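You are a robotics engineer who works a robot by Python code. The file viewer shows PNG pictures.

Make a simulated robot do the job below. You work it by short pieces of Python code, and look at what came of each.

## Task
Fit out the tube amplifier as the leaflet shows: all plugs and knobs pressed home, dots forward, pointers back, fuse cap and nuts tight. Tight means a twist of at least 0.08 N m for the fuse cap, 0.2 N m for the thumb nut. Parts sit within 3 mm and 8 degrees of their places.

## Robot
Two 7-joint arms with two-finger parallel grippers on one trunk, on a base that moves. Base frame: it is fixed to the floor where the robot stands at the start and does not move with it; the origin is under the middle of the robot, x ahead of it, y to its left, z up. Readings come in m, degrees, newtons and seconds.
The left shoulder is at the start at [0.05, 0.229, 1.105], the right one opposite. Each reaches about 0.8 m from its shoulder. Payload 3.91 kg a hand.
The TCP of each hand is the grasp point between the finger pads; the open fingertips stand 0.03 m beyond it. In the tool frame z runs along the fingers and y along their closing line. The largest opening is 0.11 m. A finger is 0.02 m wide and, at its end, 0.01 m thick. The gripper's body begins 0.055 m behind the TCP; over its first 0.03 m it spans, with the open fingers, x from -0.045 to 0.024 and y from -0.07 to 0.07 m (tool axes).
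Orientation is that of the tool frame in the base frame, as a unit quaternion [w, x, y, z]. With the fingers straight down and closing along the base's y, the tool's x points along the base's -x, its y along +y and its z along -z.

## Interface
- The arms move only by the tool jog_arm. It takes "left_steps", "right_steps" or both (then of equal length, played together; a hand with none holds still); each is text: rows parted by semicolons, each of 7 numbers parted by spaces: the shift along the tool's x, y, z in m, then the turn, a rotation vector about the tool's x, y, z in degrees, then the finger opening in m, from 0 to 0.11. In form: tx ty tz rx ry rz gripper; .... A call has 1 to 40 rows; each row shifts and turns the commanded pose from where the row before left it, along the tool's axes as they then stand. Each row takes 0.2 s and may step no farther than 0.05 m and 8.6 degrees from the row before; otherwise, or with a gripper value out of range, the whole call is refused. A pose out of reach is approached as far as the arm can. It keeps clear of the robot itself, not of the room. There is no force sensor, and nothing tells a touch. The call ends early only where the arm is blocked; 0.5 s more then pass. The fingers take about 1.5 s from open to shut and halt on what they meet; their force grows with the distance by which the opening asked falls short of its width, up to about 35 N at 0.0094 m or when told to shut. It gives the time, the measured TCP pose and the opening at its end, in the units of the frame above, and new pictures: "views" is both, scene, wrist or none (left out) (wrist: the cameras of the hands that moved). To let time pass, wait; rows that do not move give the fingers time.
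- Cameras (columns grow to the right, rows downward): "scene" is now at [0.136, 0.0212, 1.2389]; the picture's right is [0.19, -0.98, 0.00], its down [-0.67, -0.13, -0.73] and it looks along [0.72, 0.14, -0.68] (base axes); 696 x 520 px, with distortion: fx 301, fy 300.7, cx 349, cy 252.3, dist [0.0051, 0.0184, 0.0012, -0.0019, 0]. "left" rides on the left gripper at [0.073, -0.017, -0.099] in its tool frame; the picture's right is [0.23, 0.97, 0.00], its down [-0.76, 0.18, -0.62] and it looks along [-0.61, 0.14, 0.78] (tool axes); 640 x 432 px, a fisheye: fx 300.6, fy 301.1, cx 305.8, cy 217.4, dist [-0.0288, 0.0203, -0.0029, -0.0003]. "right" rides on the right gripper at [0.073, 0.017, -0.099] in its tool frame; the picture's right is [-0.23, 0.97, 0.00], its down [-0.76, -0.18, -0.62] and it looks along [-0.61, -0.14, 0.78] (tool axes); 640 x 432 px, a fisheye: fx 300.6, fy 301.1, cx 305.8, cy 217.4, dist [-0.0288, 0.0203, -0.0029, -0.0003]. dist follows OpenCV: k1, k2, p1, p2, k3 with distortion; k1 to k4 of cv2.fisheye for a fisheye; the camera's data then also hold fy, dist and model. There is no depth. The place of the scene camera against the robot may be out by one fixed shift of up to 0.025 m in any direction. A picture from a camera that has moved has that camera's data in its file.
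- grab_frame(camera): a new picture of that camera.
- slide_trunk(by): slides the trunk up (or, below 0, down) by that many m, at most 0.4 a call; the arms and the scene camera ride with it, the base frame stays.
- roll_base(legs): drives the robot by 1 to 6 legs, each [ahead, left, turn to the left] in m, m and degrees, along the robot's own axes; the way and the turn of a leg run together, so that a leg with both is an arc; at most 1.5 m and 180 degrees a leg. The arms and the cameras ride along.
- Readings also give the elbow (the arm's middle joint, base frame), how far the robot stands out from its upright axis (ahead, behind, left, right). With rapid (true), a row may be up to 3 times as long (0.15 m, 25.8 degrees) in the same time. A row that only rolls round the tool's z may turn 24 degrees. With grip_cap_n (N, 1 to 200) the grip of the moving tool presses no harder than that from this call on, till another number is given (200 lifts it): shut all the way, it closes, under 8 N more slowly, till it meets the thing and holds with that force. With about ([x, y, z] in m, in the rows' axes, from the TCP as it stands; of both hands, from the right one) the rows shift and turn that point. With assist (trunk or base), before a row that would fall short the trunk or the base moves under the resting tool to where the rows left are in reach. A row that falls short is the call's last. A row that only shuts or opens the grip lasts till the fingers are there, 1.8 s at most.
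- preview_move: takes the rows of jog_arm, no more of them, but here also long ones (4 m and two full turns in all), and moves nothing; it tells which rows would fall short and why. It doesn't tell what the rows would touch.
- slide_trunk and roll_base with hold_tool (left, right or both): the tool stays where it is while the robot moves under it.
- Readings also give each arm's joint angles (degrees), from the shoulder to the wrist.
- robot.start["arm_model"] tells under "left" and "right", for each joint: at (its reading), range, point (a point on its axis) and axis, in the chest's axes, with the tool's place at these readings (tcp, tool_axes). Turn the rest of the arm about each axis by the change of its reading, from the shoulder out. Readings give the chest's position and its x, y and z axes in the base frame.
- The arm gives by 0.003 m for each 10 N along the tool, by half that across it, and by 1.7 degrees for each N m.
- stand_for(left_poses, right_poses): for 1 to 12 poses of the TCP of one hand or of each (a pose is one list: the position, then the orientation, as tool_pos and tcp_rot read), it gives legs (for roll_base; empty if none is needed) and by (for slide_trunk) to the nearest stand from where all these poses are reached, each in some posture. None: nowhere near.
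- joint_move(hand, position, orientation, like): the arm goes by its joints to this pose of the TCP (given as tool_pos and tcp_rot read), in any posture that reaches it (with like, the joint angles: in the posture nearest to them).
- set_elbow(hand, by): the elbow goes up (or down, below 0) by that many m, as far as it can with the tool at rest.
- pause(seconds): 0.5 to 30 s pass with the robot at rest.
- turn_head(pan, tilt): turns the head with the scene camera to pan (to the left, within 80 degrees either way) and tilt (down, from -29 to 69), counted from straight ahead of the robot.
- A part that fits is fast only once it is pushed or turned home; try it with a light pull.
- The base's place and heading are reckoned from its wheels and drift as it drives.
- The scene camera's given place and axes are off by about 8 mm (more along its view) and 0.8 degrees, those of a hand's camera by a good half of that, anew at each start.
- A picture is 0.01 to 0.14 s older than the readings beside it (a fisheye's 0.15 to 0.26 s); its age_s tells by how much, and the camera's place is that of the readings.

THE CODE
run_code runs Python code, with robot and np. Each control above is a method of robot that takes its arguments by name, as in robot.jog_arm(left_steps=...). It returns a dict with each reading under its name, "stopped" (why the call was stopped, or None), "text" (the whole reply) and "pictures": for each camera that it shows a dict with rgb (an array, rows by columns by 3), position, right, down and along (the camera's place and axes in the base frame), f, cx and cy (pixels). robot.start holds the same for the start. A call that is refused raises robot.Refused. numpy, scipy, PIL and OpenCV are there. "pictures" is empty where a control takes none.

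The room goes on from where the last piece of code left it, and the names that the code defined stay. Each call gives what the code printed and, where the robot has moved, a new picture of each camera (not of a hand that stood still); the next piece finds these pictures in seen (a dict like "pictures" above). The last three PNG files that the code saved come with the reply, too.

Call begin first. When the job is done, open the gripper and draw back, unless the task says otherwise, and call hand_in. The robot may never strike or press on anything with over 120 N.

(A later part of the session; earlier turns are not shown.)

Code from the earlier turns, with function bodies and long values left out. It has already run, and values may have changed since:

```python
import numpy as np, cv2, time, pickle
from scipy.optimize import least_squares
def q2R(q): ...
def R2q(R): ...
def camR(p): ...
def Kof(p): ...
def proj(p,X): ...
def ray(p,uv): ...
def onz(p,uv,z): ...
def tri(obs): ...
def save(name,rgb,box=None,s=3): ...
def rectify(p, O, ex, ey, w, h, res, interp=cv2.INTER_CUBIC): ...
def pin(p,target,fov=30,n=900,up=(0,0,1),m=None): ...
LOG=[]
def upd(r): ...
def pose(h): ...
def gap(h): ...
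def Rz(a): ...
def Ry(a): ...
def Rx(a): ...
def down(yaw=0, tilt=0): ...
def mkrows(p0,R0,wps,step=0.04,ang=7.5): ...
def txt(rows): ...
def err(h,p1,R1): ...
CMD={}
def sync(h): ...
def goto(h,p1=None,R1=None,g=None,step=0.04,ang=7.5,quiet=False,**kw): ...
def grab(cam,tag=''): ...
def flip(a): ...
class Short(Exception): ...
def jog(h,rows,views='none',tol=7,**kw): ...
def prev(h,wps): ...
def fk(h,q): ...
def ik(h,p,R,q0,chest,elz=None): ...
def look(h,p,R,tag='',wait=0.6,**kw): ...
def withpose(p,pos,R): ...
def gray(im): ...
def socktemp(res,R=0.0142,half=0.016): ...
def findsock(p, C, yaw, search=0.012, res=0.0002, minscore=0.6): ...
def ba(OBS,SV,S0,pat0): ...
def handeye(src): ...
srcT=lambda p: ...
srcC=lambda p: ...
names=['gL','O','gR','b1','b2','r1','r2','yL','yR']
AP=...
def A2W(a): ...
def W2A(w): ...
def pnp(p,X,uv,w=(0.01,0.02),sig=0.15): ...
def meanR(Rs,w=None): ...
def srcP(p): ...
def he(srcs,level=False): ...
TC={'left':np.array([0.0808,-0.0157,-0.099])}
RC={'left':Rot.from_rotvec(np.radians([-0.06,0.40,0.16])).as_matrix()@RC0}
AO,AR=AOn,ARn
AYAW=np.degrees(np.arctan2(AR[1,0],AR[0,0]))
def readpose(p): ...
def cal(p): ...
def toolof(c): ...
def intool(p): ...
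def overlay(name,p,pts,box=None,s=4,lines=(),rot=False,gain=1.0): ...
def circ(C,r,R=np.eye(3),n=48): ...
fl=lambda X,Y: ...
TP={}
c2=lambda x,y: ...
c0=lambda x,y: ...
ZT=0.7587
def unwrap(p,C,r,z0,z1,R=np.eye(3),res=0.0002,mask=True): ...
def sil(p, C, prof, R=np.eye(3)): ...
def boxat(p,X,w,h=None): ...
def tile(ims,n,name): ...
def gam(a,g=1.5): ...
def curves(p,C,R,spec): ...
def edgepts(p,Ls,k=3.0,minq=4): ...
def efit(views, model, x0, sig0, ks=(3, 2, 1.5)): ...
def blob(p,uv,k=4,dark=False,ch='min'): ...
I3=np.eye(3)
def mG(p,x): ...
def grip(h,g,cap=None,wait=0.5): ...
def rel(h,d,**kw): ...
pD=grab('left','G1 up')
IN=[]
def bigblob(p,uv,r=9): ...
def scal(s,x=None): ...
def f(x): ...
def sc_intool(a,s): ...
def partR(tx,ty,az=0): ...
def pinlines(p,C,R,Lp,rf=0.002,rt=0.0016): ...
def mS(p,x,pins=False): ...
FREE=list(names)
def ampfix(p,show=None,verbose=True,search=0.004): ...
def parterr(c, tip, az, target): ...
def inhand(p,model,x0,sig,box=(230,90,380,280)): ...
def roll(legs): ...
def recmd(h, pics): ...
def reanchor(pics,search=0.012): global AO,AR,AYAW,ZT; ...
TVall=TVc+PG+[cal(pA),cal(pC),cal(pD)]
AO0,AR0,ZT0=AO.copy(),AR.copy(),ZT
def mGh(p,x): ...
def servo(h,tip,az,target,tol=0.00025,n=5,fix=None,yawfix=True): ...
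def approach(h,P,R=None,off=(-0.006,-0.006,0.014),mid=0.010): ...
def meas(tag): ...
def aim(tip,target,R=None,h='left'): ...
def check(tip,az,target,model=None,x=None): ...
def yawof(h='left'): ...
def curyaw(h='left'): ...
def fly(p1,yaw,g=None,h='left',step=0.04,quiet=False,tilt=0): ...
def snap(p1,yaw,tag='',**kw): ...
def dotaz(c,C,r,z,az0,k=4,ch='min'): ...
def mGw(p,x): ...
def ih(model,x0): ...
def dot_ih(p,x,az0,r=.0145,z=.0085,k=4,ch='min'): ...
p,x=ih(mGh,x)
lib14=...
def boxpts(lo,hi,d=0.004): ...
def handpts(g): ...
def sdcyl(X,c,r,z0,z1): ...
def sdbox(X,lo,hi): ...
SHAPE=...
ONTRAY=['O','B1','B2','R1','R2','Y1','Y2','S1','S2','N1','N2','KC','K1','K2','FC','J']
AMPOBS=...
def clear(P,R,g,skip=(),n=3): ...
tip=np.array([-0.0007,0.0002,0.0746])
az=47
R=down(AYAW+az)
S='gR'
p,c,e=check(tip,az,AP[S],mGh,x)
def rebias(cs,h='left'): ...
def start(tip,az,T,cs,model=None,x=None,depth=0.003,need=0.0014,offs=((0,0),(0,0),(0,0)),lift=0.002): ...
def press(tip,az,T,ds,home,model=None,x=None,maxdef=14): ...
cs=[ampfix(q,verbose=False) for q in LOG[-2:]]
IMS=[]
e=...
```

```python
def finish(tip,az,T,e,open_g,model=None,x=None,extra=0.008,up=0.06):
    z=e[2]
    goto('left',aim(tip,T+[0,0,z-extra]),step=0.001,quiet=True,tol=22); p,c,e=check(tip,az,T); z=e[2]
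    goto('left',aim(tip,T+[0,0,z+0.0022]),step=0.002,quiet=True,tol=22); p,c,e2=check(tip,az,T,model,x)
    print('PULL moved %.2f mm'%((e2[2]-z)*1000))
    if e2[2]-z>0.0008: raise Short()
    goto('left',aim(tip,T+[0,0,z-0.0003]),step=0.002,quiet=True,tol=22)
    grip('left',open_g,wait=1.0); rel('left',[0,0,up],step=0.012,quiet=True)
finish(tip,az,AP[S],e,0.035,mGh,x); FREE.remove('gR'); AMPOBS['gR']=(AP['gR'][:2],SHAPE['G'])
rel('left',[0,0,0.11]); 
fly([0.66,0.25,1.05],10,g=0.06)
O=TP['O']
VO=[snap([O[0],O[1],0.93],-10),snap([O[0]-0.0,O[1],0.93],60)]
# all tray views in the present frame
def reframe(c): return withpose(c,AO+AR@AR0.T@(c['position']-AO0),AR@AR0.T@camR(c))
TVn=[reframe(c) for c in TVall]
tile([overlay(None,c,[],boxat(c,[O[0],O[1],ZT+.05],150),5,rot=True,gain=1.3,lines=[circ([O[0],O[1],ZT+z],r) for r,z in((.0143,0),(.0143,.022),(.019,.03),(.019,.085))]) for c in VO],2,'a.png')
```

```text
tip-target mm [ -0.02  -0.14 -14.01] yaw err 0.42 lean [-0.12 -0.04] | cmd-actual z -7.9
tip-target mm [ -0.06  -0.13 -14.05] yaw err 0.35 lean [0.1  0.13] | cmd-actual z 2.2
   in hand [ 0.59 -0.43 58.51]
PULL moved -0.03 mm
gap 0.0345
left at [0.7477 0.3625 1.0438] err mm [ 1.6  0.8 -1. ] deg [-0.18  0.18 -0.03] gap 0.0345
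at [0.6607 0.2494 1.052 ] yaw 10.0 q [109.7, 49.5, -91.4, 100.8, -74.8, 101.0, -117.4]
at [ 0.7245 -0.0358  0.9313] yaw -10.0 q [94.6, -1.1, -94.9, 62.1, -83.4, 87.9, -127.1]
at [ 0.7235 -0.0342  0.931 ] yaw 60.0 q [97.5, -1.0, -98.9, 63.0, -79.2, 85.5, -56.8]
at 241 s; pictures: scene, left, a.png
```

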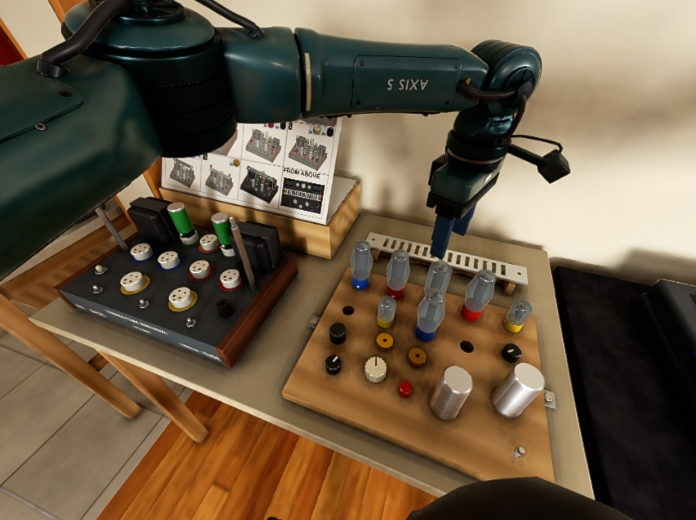

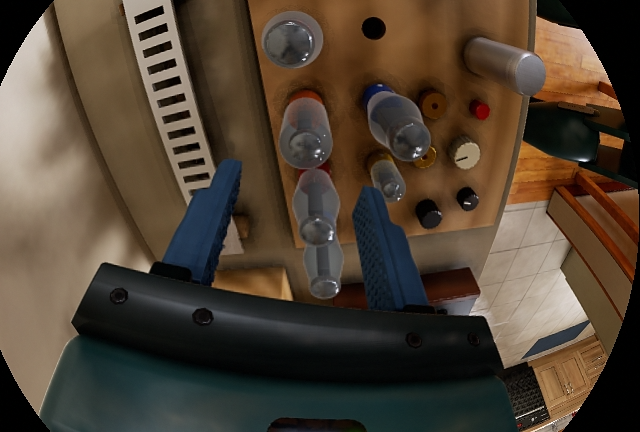

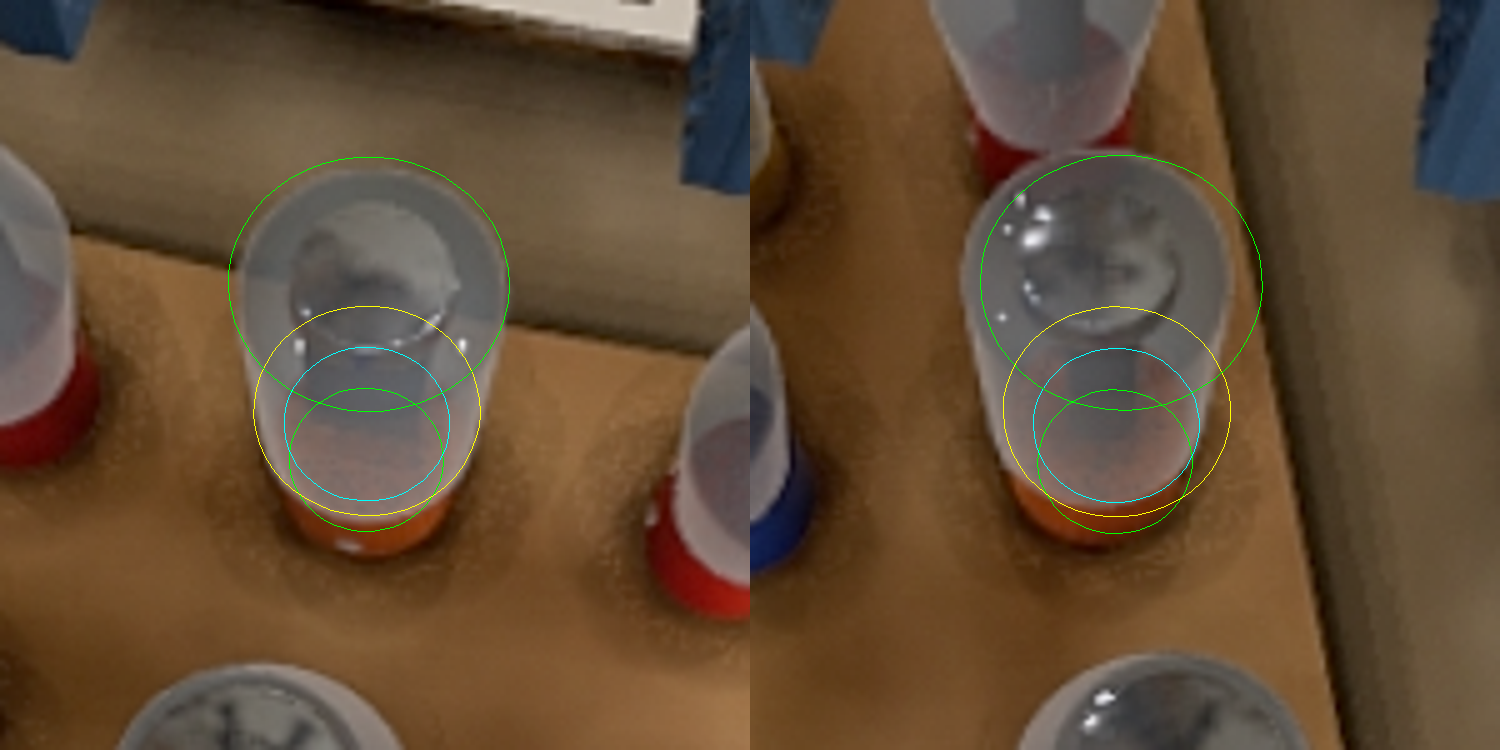

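```python
def dome(p,C,R,r,zc,hz,span=75):
    # outline of an ellipsoid cap (radius r, half height hz, centre at zc), far side
    c=np.asarray(C)+R@np.array([0,0,zc]); Sm=R@np.diag([r,r,hz]); d=np.linalg.solve(Sm,p['position']-c); D=np.linalg.norm(d); d/=D
    e1=np.array([0,0,1.])-d*d[2]; e1/=np.linalg.norm(e1); e2=np.cross(d,e1); a=np.radians(np.linspace(-span,span,14))
    return [c+(d/D+np.sqrt(1-1/D**2)*(np.cos(a)[:,None]*e1+np.sin(a)[:,None]*e2))@Sm.T]
def mO(p,x):
    C=[x[0],x[1],ZT+0.001]; return curves(p,C,I3,[('c',x[2],0,-70,70),('s',x[3],0.035,x[3],0.075)])+dome(p,C,I3,x[3],x[4],x[5])
V=VO+[TVn[i] for i in (2,4,5,6)]
x,inf=efit(V,mO,[0.7215,-0.0335,.016,.0185,.08,.014],[.003,.003,.002,.002,.01,.01],ks=(4,3,2,1.5)); print(x*1000,inf); xO=x
tile([overlay(None,c,[],boxat(c,[x[0],x[1],ZT+.05],130),4,rot=True,gain=1.3,lines=mO(c,x)) for c in V],3,'a.png')
def mP(p,x):
    C=[x[0],x[1],ZT+0.001]; rb,rw,zw,rt,zt,zc=x[2:8]
    return curves(p,C,I3,[('c',rb,0,-70,70),('s',rb,0.024,rw,zw),('s',rw,zw+.003,rt,zt)])+dome(p,C,I3,rt,zc,0.008)
V=[TVn[i] for i in (0,1,2,4,5,6)]
x,inf=efit(V,mP,[0.7325,0.031,.016,.0215,.058,.0145,.088,.096],[.003,.003,.002,.002,.01,.002,.01,.01],ks=(4,3,2,1.5)); print(x*1000,inf); xP=x
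tile([overlay(None,c,[],boxat(c,[x[0],x[1],ZT+.05],130),4,rot=True,gain=1.3,lines=mP(c,x)) for c in V],3,'b.png')
```

```text
[720.9117 -33.8859  15.4835  17.9535  89.4686   8.0826] {'med': 0.25, 'n': 264, 'sd': array([0.0001, 0.    , 0.0001, 0.0001, 0.0004, 0.001 ])}
[733.0328  33.8476  15.7335  20.9512  58.7162  15.0733  86.4779  96.0417] {'med': 0.3, 'n': 354, 'sd': array([0.0001, 0.    , 0.0001, 0.0001, 0.0004, 0.0002, 0.0009, 0.0003])}
at 241 s; pictures: a.png, b.png
```

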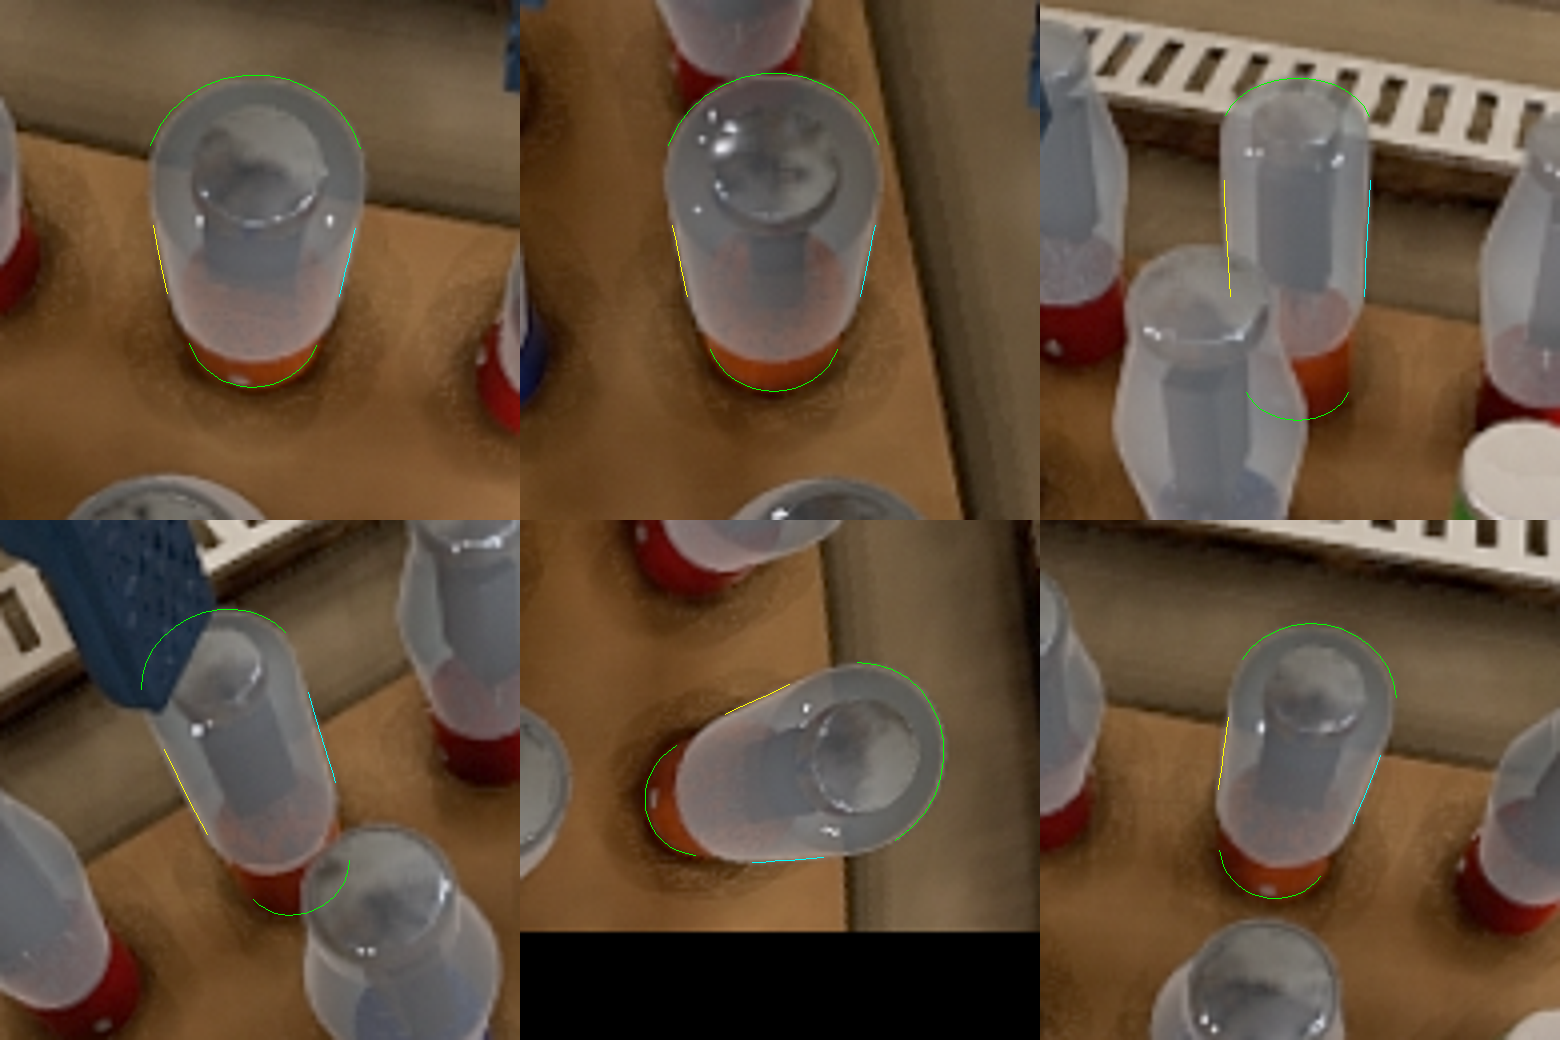

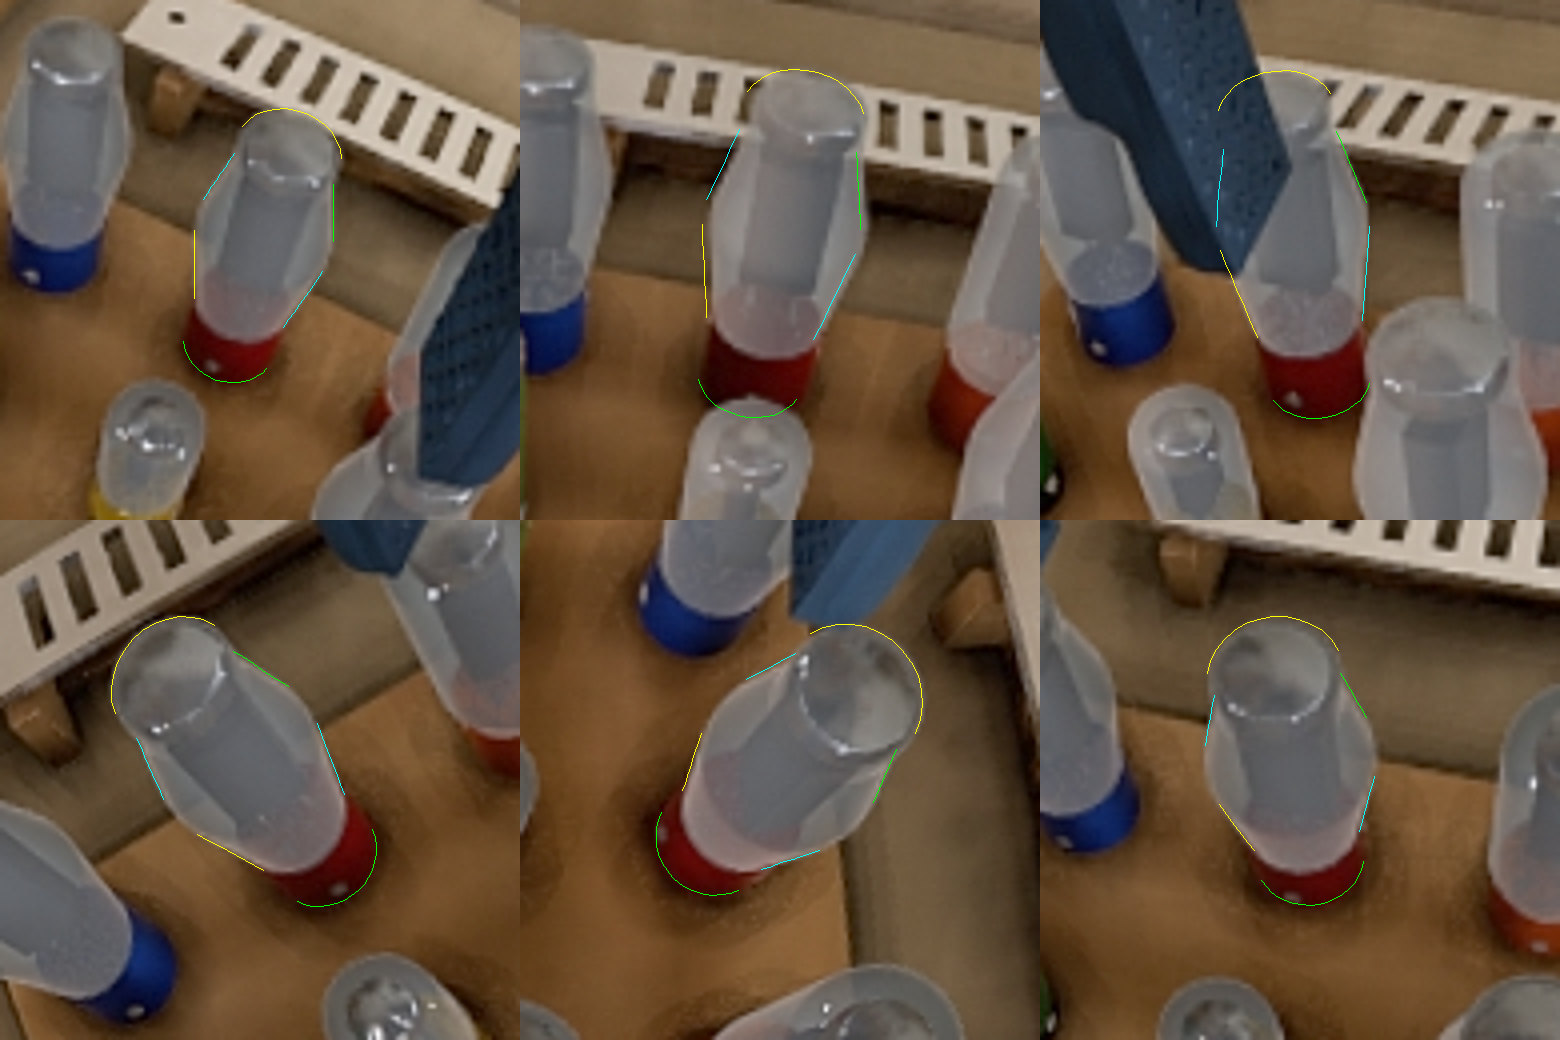

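```python
TP['O'][:2]=xO[:2]; TP['R1'][:2]=xP[:2]
for k,x0,vs in (('B1',[0.7415,0.1015],[0,1,4,5,7,8]),('R2',[0.7095,-0.1005],[0,1,2,4]),('B2',[0.6545,-0.022],[1,2,3,4,6])):
    V=[TVn[i] for i in vs]+(VO[1:] if k=='B2' else [])
    x,inf=efit(V,mP,[*x0,*xP[2:]],[.003,.003]+[1e-5]*6,ks=(5,3,2,1.5)); print(k,x[:2]*1000,inf['med']); TP[k][:2]=x[:2]
ZP=ZT+0.0012
def mOw(p,x,R=I3): return curves(p,x[:3],R,[('c',.0156,0,-70,70),('s',.018,0.032,.018,0.056)])+dome(p,x[:3],R,.018,.0895,.008)
def mOh(p,x): return mOw(p,x,partR(0,0))
O=TP['O']; print(clear(np.r_[O[:2],ZP+0.088],down(15),0.048,skip=['O']))
R=down(15.5); print(clear(A2W(AP['O']+[0,0,0.088]),R,0.043))
c=snap([O[0],O[1],0.90],15,g=0.048)
x,inf=efit([c],mOw,[O[0],O[1],ZP],[.003,.003,.0004]); print(x*1000,inf); print(dotaz(c,x,.0158,.0085,170.5))
c=snap([O[0],O[1],ZP+0.088],15,step=0.015)
x,inf=efit([c],mOw,x,[.003,.003,.0004]); print(x*1000,inf); print(dotaz(c,x,.0158,.0085,170.5))
P,R=toolof(c); print('in tool',1000*R.T@(x-P))
overlay('a.png',c,[],boxat(c,[x[0],x[1],ZT+.06],220),4,lines=mOw(c,x),rot=True,gain=1.3)
```

```text
B1 [744.4116 101.0861] 0.36
R2 [ 710.0991 -100.8127] 0.25
B2 [653.8711 -22.2061] 0.26
[(np.float64(5.3), 'finger', 'R2'), (np.float64(6.5), 'finger', 'R1'), (np.float64(29.2), 'finger', 'B2')]
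[(np.float64(2.9), 'finger', 'gL'), (np.float64(2.9), 'finger', 'gR'), (np.float64(46.9), 'finger', 'trafo')]
at [ 0.7188 -0.0343  0.9009] yaw 15.0 q [93.7, -0.5, -98.5, 64.4, -82.9, 83.9, -100.9]
[719.9637 -34.4241 759.8423] {'med': 0.13, 'n': 47, 'sd': array([0.0001, 0.0001, 0.0003])}
(array([169.72,   6.78]), 34, array([313.4107, 105.8617]))
at [ 0.721  -0.0354  0.8484] yaw 15.0 q [88.6, -1.6, -101.3, 62.1, -85.9, 79.4, -101.4]
[720.5496 -34.119  760.7235] {'med': 0.26, 'n': 46, 'sd': array([0.0001, 0.0001, 0.0002])}
(array([172.23,   7.46]), 43, array([316.6932, 128.8988]))
in tool [-0.2022  1.0111 87.6158]
at 245 s; pictures: scene, left, a.png
```

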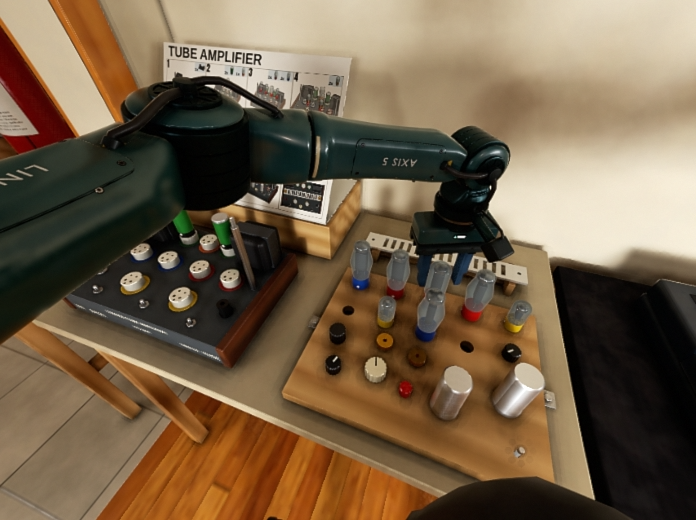

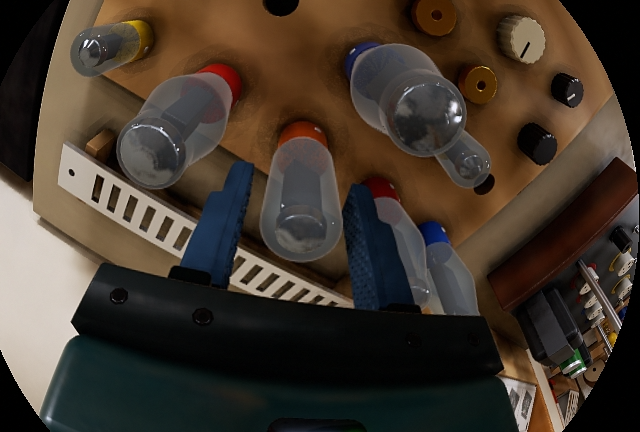

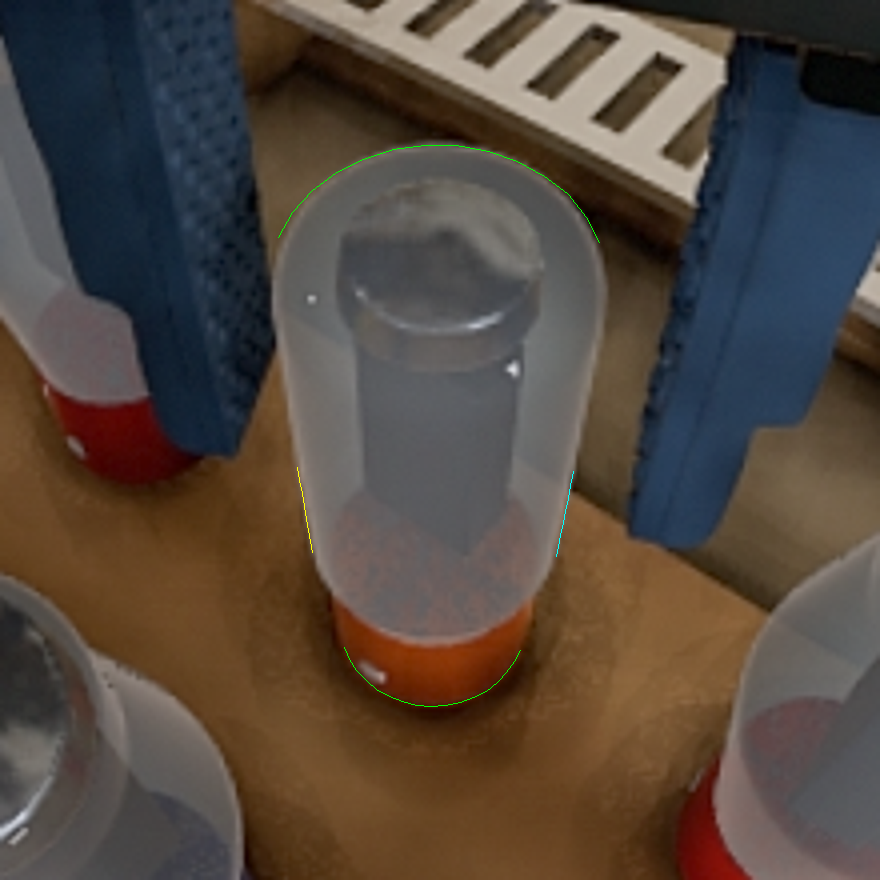

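```python
def ih(model,x0,sig=(.002,.002,.0004),box=(230,80,380,290)):
    upd(robot.pause(seconds=0.5)); p=grab('left'); x,inf,im=inhand(p,model,x0,sig,box); IMS.append(im); print('in hand',(x*1000).round(2),inf['med'],'gap',gap('left')); return p,x
IMS=[]
rel('left',CMD['left'][1]@np.array([-0.0002,0.0008,0]),quiet=True)
p,x=ih(mOh,[0,0,0.088]); print(readpose(p)[0][2]-ZP)
grip('left',0.0,cap=35,wait=1.2); p,x=ih(mOh,[0,0,0.088]); print(dot_ih(p,x,24,r=.0158))
rel('left',[0,0,0.02],step=0.004); p,x=ih(mOh,[0,0,0.088]); print(dot_ih(p,x,24,r=.0158))
ONTRAY.remove('O')
rel('left',[0,0,0.17],step=0.025); p,x=ih(mOh,[0,0,0.088]); print(dot_ih(p,x,24,r=.0158))
fly([0.64,0.20,1.075],15); p,x=ih(mOh,[0,0,0.088]); print(dot_ih(p,x,24,r=.0158))
tile(IMS[1:],4,'a.png')
```

```text
in hand [-0.08  0.9  87.82] 0.22 gap 0.0478
0.08847296248574144
gap 0.0345
in hand [-0.22  0.01 87.72] 0.26 gap 0.0345
(array([24.27,  7.02]), 38, array([315.61, 128.65]))
left at [ 0.7193 -0.0344  0.8686] err mm [-1.6 -1.3  0.6] deg [-0.01  0.11  0.06] gap 0.0345
in hand [-0.31  0.02 88.09] 0.23 gap 0.0345
(array([24.97,  7.03]), 54, array([315.82, 128.76]))
left at [ 0.719  -0.034   1.0396] err mm [-1.9 -0.9  1.6] deg [-0.01  0.11  0.06] gap 0.0345
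in hand [-0.46 -0.   88.96] 0.24 gap 0.0345
(array([25.1 ,  7.46]), 70, array([315.74, 128.74]))
at [0.6413 0.2009 1.0767] yaw 15.0 q [111.3, 43.4, -87.4, 102.3, -70.7, 103.1, -103.4]
in hand [-0.33  0.18 88.2 ] 0.13 gap 0.0345
(array([24.88,  7.26]), 76, array([316.03, 128.88]))
at 255 s; pictures: scene, left
```

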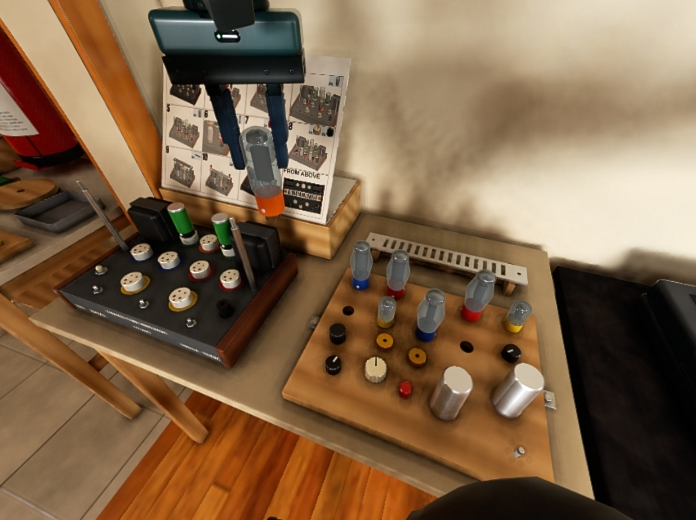

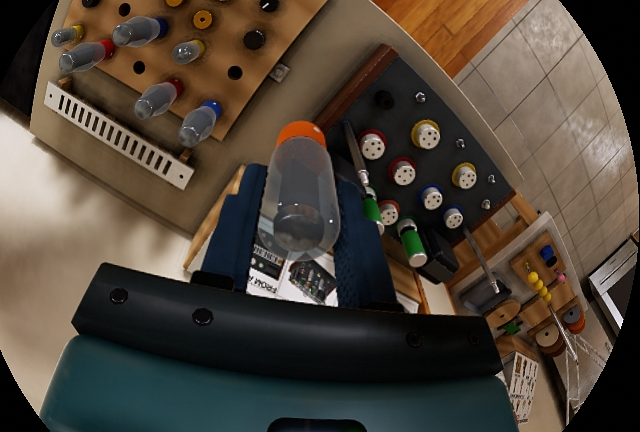

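```python
def chk(tip,az,T,model=None,x=None,sig=(.002,.002,.002)):
    upd(robot.pause(seconds=0.5)); p=grab('left'); c=ampfix(p,verbose=False); e,ye,z=parterr(c,tip,az,T)
    if model is not None:
        x,inf,im=inhand(p,model,x,sig,BOX); print('   in hand',(x*1000).round(2)); IMS.append(im)
    return p,c,e
BOX=(230,80,380,290); check=chk
def hover(tip,az,T,model,x,hs=(0.02,0.006,0.002),top=0.09):
    R=down(AYAW+az); cs=[]
    fly(aim(tip,T+[0,0,top],R)*[1,1,0]+[0,0,CMD['left'][0][2]],(AYAW+az+90)%360-90,quiet=True)
    goto('left',aim(tip,T+[0,0,top],R),R,quiet=True)
    for i,hh in enumerate(hs):
        goto('left',aim(tip,T+[0,0,hh],R),R,step=0.015 if i==0 else 0.005,quiet=True); p,c,e=check(tip,az,T,model if i==len(hs)-1 else None,x); cs.append(c)
    print(p['q']); return cs
tip=np.array([-0.0003,0.0003,0.1021]); az=24.8; S='O'; IMS=[]
cs=hover(tip,az,AP[S],mOh,x)
tile(IMS,3,'a.png')
```

```text
tip-target mm [ 0.03 -0.65 19.3 ] yaw err -0.29 lean [0.11 0.1 ] | cmd-actual z 0.7
tip-target mm [-0.02 -0.12  6.89] yaw err -0.30 lean [0.06 0.11] | cmd-actual z -0.9
tip-target mm [ 0.06 -0.02  2.62] yaw err -0.28 lean [0.08 0.03] | cmd-actual z -0.6
   in hand [-0.82  0.05 88.26]
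[94.0, 53.3, -95.4, 71.5, -87.0, 88.7, -146.9]
at 263 s; pictures: scene, left, a.png
```

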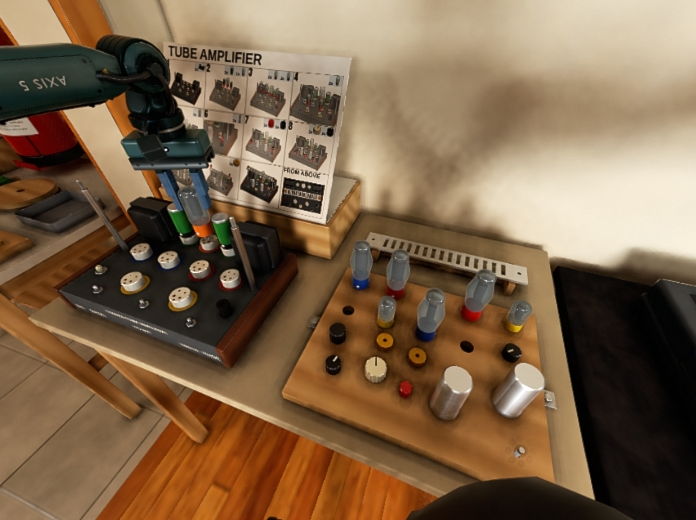

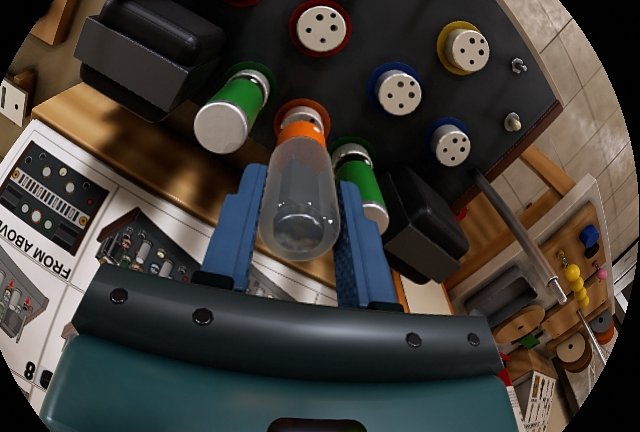

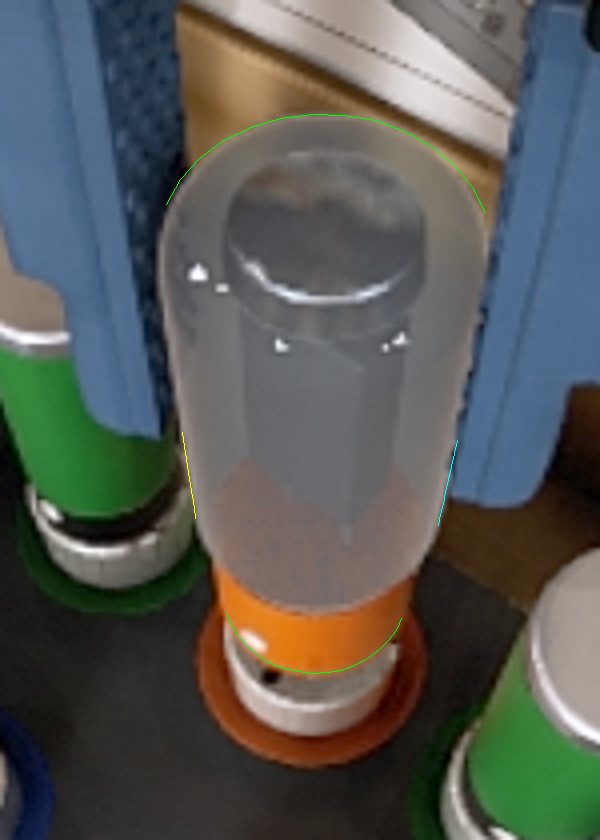

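```python
IMS=[]
if start(tip,az,AP[S],cs,mOh,x):
    e=press(tip,az,AP[S],(8,14,19,21,23,25),13.3,mOh,x)
tile(IMS[-4:],4,'b.png')
```

```text
rebias [ 0.14 -0.15  0.27]
tip-target mm [ 0.73 -0.77 -1.35] yaw err -0.28 lean [0.09 0.04] | cmd-actual z -1.6
   in hand [-0.32 -0.01 88.  ]
tip-target mm [ 0.75 -0.95  2.79] yaw err -0.28 lean [0.04 0.14] | cmd-actual z -0.8
rebias [ 0.17 -0.21  0.2 ]
tip-target mm [-0.3  -0.22 -2.39] yaw err -0.29 lean [0.02 0.  ] | cmd-actual z -0.6
   in hand [-0.67  0.08 88.26]
tip-target mm [ 0.36 -0.24 -7.51] yaw err -0.30 lean [ 0.05 -0.17] | cmd-actual z -0.5
   in hand [-0.38  0.03 88.16]
tip-target mm [  0.5   -0.24 -13.61] yaw err -0.31 lean [0.04 0.09] | cmd-actual z -0.4
   in hand [-0.82  0.22 88.49]
at 271 s; pictures: scene, left
```

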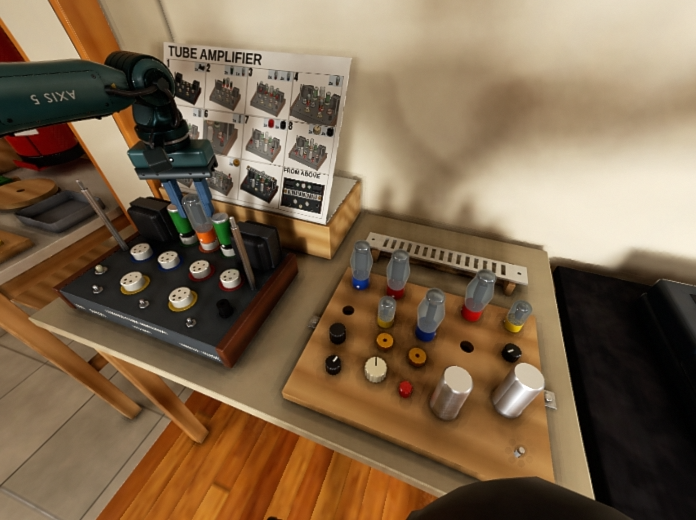

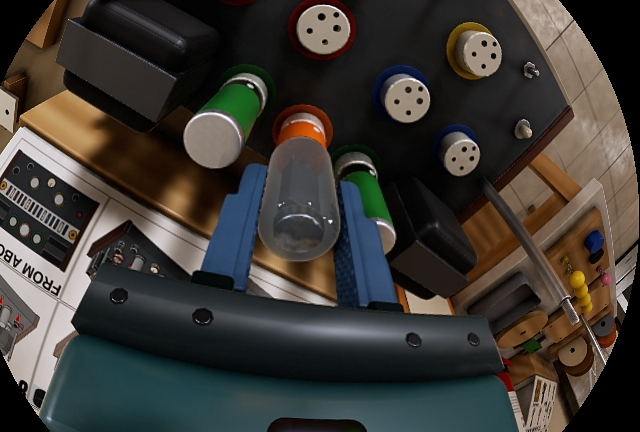

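```python
IMS=[]
for d in (16,19,23,14,12):
    goto('left',aim(tip,AP[S]+[0,0,-d/1000]),step=0.001,quiet=True,tol=22); p,c,e=check(tip,az,AP[S],mOh,x)
tile(IMS[-3:],4,'c.png')
```

```text
tip-target mm [  0.17  -0.24 -14.71] yaw err -0.29 lean [-0.03  0.08] | cmd-actual z -1.3
   in hand [-0.91  0.22 88.58]
tip-target mm [  0.14   0.2  -14.48] yaw err -0.27 lean [-0.02  0.07] | cmd-actual z -4.5
   in hand [-0.88  0.26 88.51]
tip-target mm [  0.15   0.21 -14.46] yaw err -0.20 lean [-0.03  0.04] | cmd-actual z -8.5
   in hand [-0.88  0.23 88.59]
tip-target mm [  0.14   0.2  -14.48] yaw err -0.20 lean [-0.01  0.1 ] | cmd-actual z 0.5
   in hand [-0.91  0.23 88.6 ]
tip-target mm [  0.12   0.2  -14.49] yaw err -0.19 lean [0.05 0.12] | cmd-actual z 2.5
   in hand [-0.88  0.27 88.54]
at 279 s; pictures: scene, c.png
```

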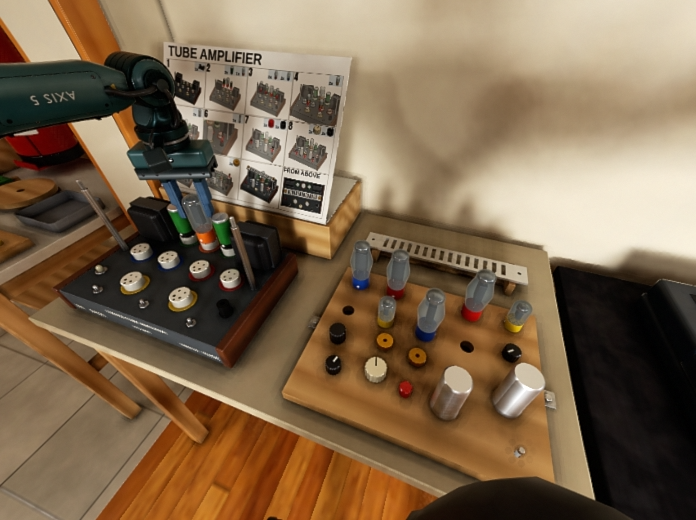

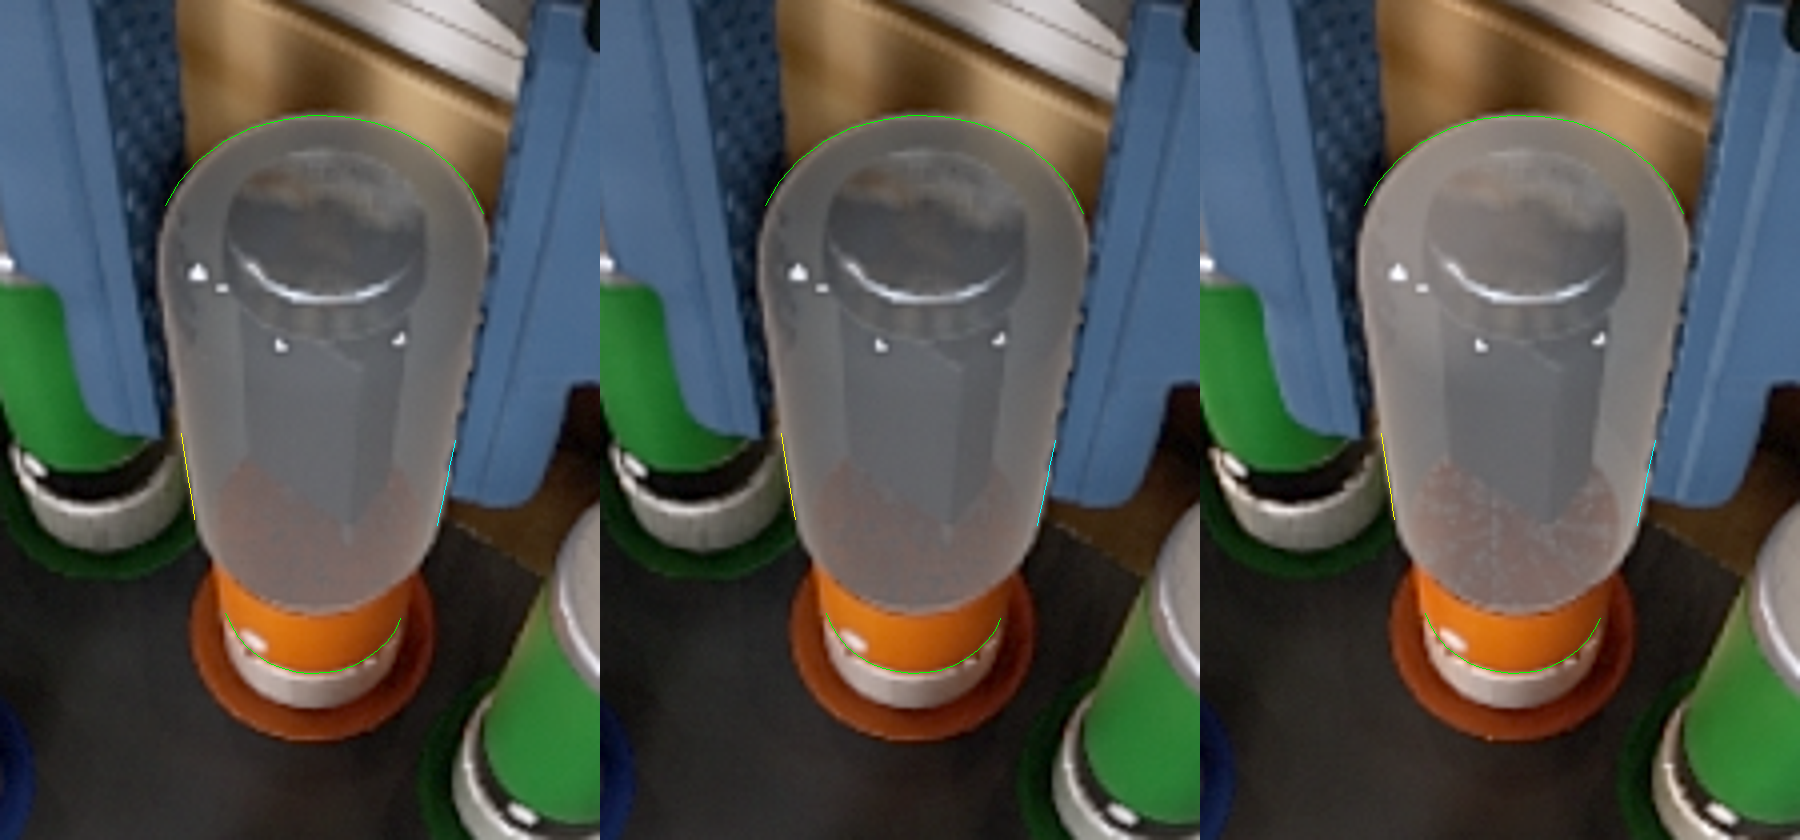

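```python
goto('left',aim(tip,AP[S]+[0,0,-0.0147]),step=0.002,quiet=True,tol=22); grip('left',0.041,wait=1.0); rel('left',[0,0,0.06],step=0.012,quiet=True); rel('left',[0,0,0.09],quiet=True)
FREE.remove('O'); AMPOBS['O']=(AP['O'][:2],[(.018,0,.1)])
SHAPE['B']=SHAPE['R']=[(.0215,0,.07),(.019,0,.08),(.016,0,.105)]
for s,d in (('b1',-90),('b1',-70),('r2',90),('r2',70)):
    print(s,d,clear(A2W(AP[s]+[0,0,0.074]),down(AYAW+d),0.048))
for k,y in (('B2',-9.5),('R1',80.5),('B1',20),('R2',-40)): print(k,clear(np.r_[TP[k][:2],ZP+0.074],down(y),0.054,skip=[k]))
fly([0.66,0.2,1.05],40,g=0.054)
K='B2'; G=TP[K]
def mPw(p,x,R=I3):
    C=x[:3]; return curves(p,C,R,[('c',.0157,0,-70,70),('s',.0157,0.024,.021,.056),('c',.0157,.022,-50,50)][:2])+dome(p,C,R,.0151,.096,0.008)
def mPh(p,x): return mPw(p,x,partR(0,x[3] if len(x)>3 else 0))
V=[snap([G[0],G[1],0.91],80.5),snap([G[0],G[1],0.91],35),snap([G[0],G[1],0.91],-9.5)]
x,inf=efit(V,mPw,[G[0],G[1],ZP],[.003,.003,.0004]); print(x*1000,inf)
for c in V[:2]:
    x1,inf=efit([c],mPw,x,[.003,.003,.0002]); print(x1*1000,dotaz(c,x1,.0158,.0075,260.5))
tile([overlay(None,c,[],boxat(c,[x[0],x[1],ZT+.05],150),4,rot=True,gain=1.3,lines=mPw(c,x)) for c in V],3,'a.png')
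```

```text
gap 0.0414
b1 -90 [(np.float64(3.5), 'finger', 'trafo'), (np.float64(16.2), 'body', 'postL'), (np.float64(32.4), 'finger', 'postL')]
b1 -70 [(np.float64(2.2), 'finger', 'trafo'), (np.float64(13.3), 'body', 'postL'), (np.float64(22.5), 'finger', 'postL')]
r2 90 [(np.float64(3.5), 'finger', 'trafo'), (np.float64(16.2), 'body', 'postR'), (np.float64(32.4), 'finger', 'postR')]
r2 70 [(np.float64(2.2), 'finger', 'trafo'), (np.float64(13.3), 'body', 'postR'), (np.float64(22.5), 'finger', 'postR')]
B2 [(np.float64(10.6), 'finger', 'Y1'), (np.float64(26.3), 'body', 'R2'), (np.float64(26.4), 'body', 'R1')]
R1 [(np.float64(11.8), 'finger', 'Y1'), (np.float64(26.3), 'body', 'B1'), (np.float64(36.5), 'body', 'B2')]
B1 [(np.float64(5.9), 'finger', 'R1'), (np.float64(25.2), 'body', 'R1'), (np.float64(45.2), 'finger', 'tray')]
R2 [(np.float64(14.0), 'finger', 'Y2'), (np.float64(40.8), 'finger', 'K2'), (np.float64(45.2), 'finger', 'tray')]
at [0.6593 0.2004 1.0501] yaw 40.0 q [108.8, 42.5, -89.8, 100.3, -74.0, 100.3, -80.8]
at [ 0.6559 -0.0235  0.9105] yaw 80.5 q [97.6, 6.0, -99.8, 84.6, -81.6, 81.9, -22.2]
at [ 0.6548 -0.0227  0.9118] yaw 35.0 q [96.1, 6.5, -97.9, 85.2, -83.5, 83.6, -67.0]
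at [ 0.6549 -0.0226  0.9117] yaw -9.5 q [94.8, 6.8, -96.2, 85.2, -84.9, 84.8, -111.7]
[653.5689 -22.3433 761.3772] {'med': 0.5, 'n': 140, 'sd': array([0.0001, 0.0001, 0.0002])}
[653.3915 -20.9779 759.5925] (array([257.88,   3.78]), 56, array([308.475, 100.255]))
[653.9956 -22.9317 761.2893] (array([259.59,   6.76]), 53, array([290.9847, 100.2032]))
at 293 s; pictures: scene, left, a.png
```

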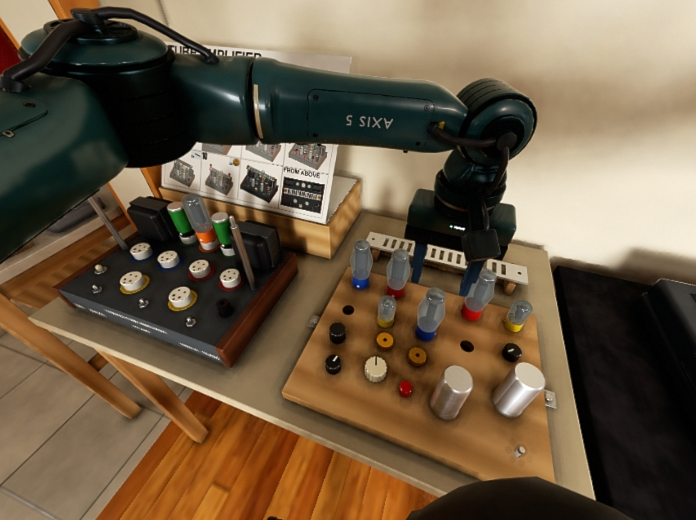

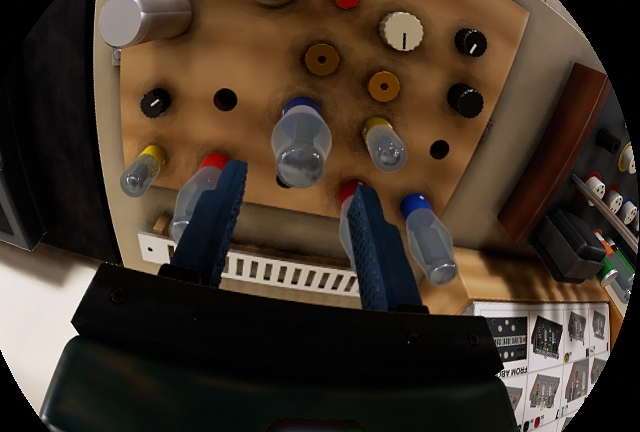

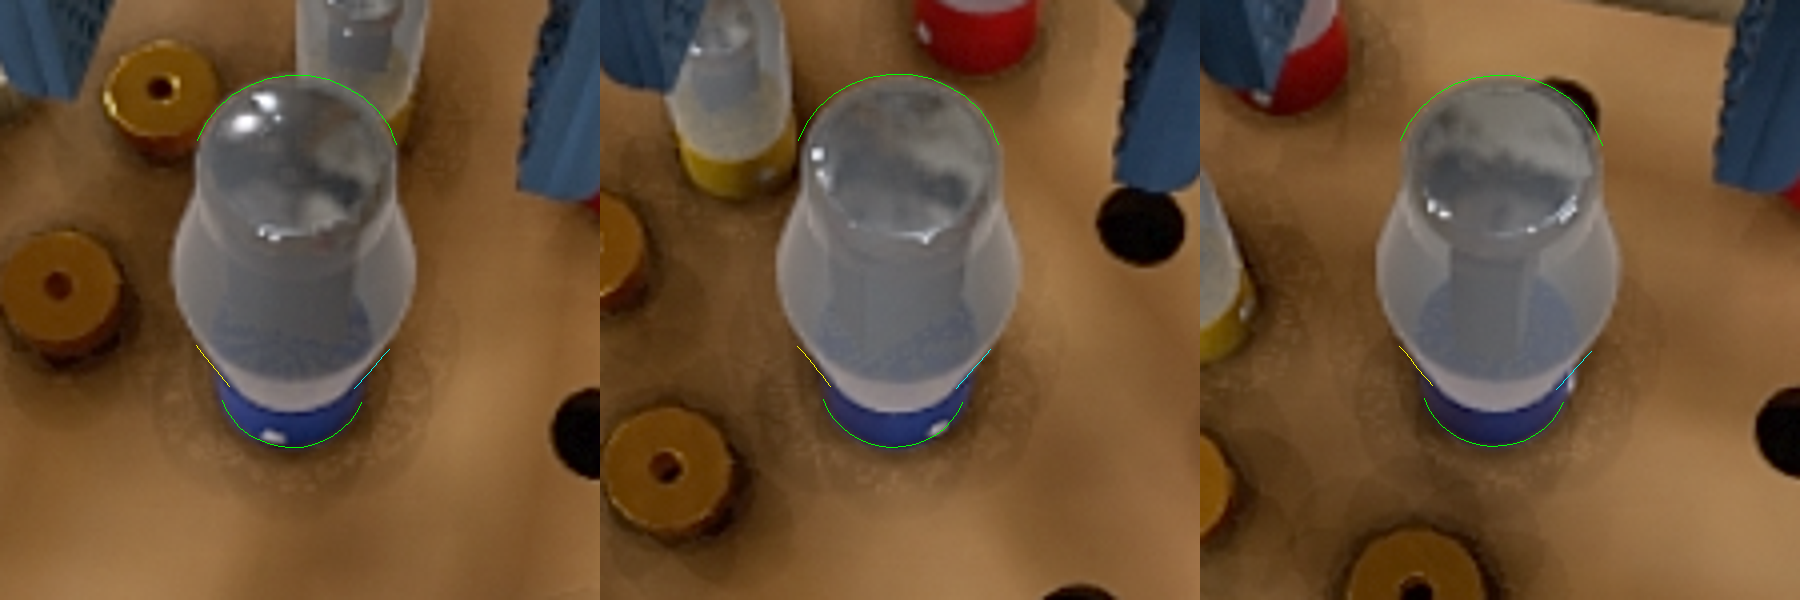

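```python
G=np.array([0.6537,-0.0223]); IMS=[]
c=snap([G[0],G[1],0.90],5); c=snap([G[0],G[1],ZP+0.074],5,step=0.015)
p,x=ih(mPh,[0,0,0.074]); print('z',readpose(p)[0][2]-ZP, 'tool',readpose(p)[0], yawof())
tile(IMS,4,'a.png')
```

```text
at [ 0.6541 -0.0236  0.9011] yaw 5.0 q [94.0, 6.6, -97.2, 85.1, -85.5, 83.8, -96.7]
at [ 0.6537 -0.0226  0.8341] yaw 5.0 q [88.7, 5.6, -102.6, 83.4, -89.9, 77.2, -97.0]
in hand [-0.84  0.04 74.12] 0.29 gap 0.0542
z 0.07377801727581879 tool [ 0.6533 -0.0222  0.8337] 5.000000000000009
at 296 s; pictures: scene, left, a.png
```

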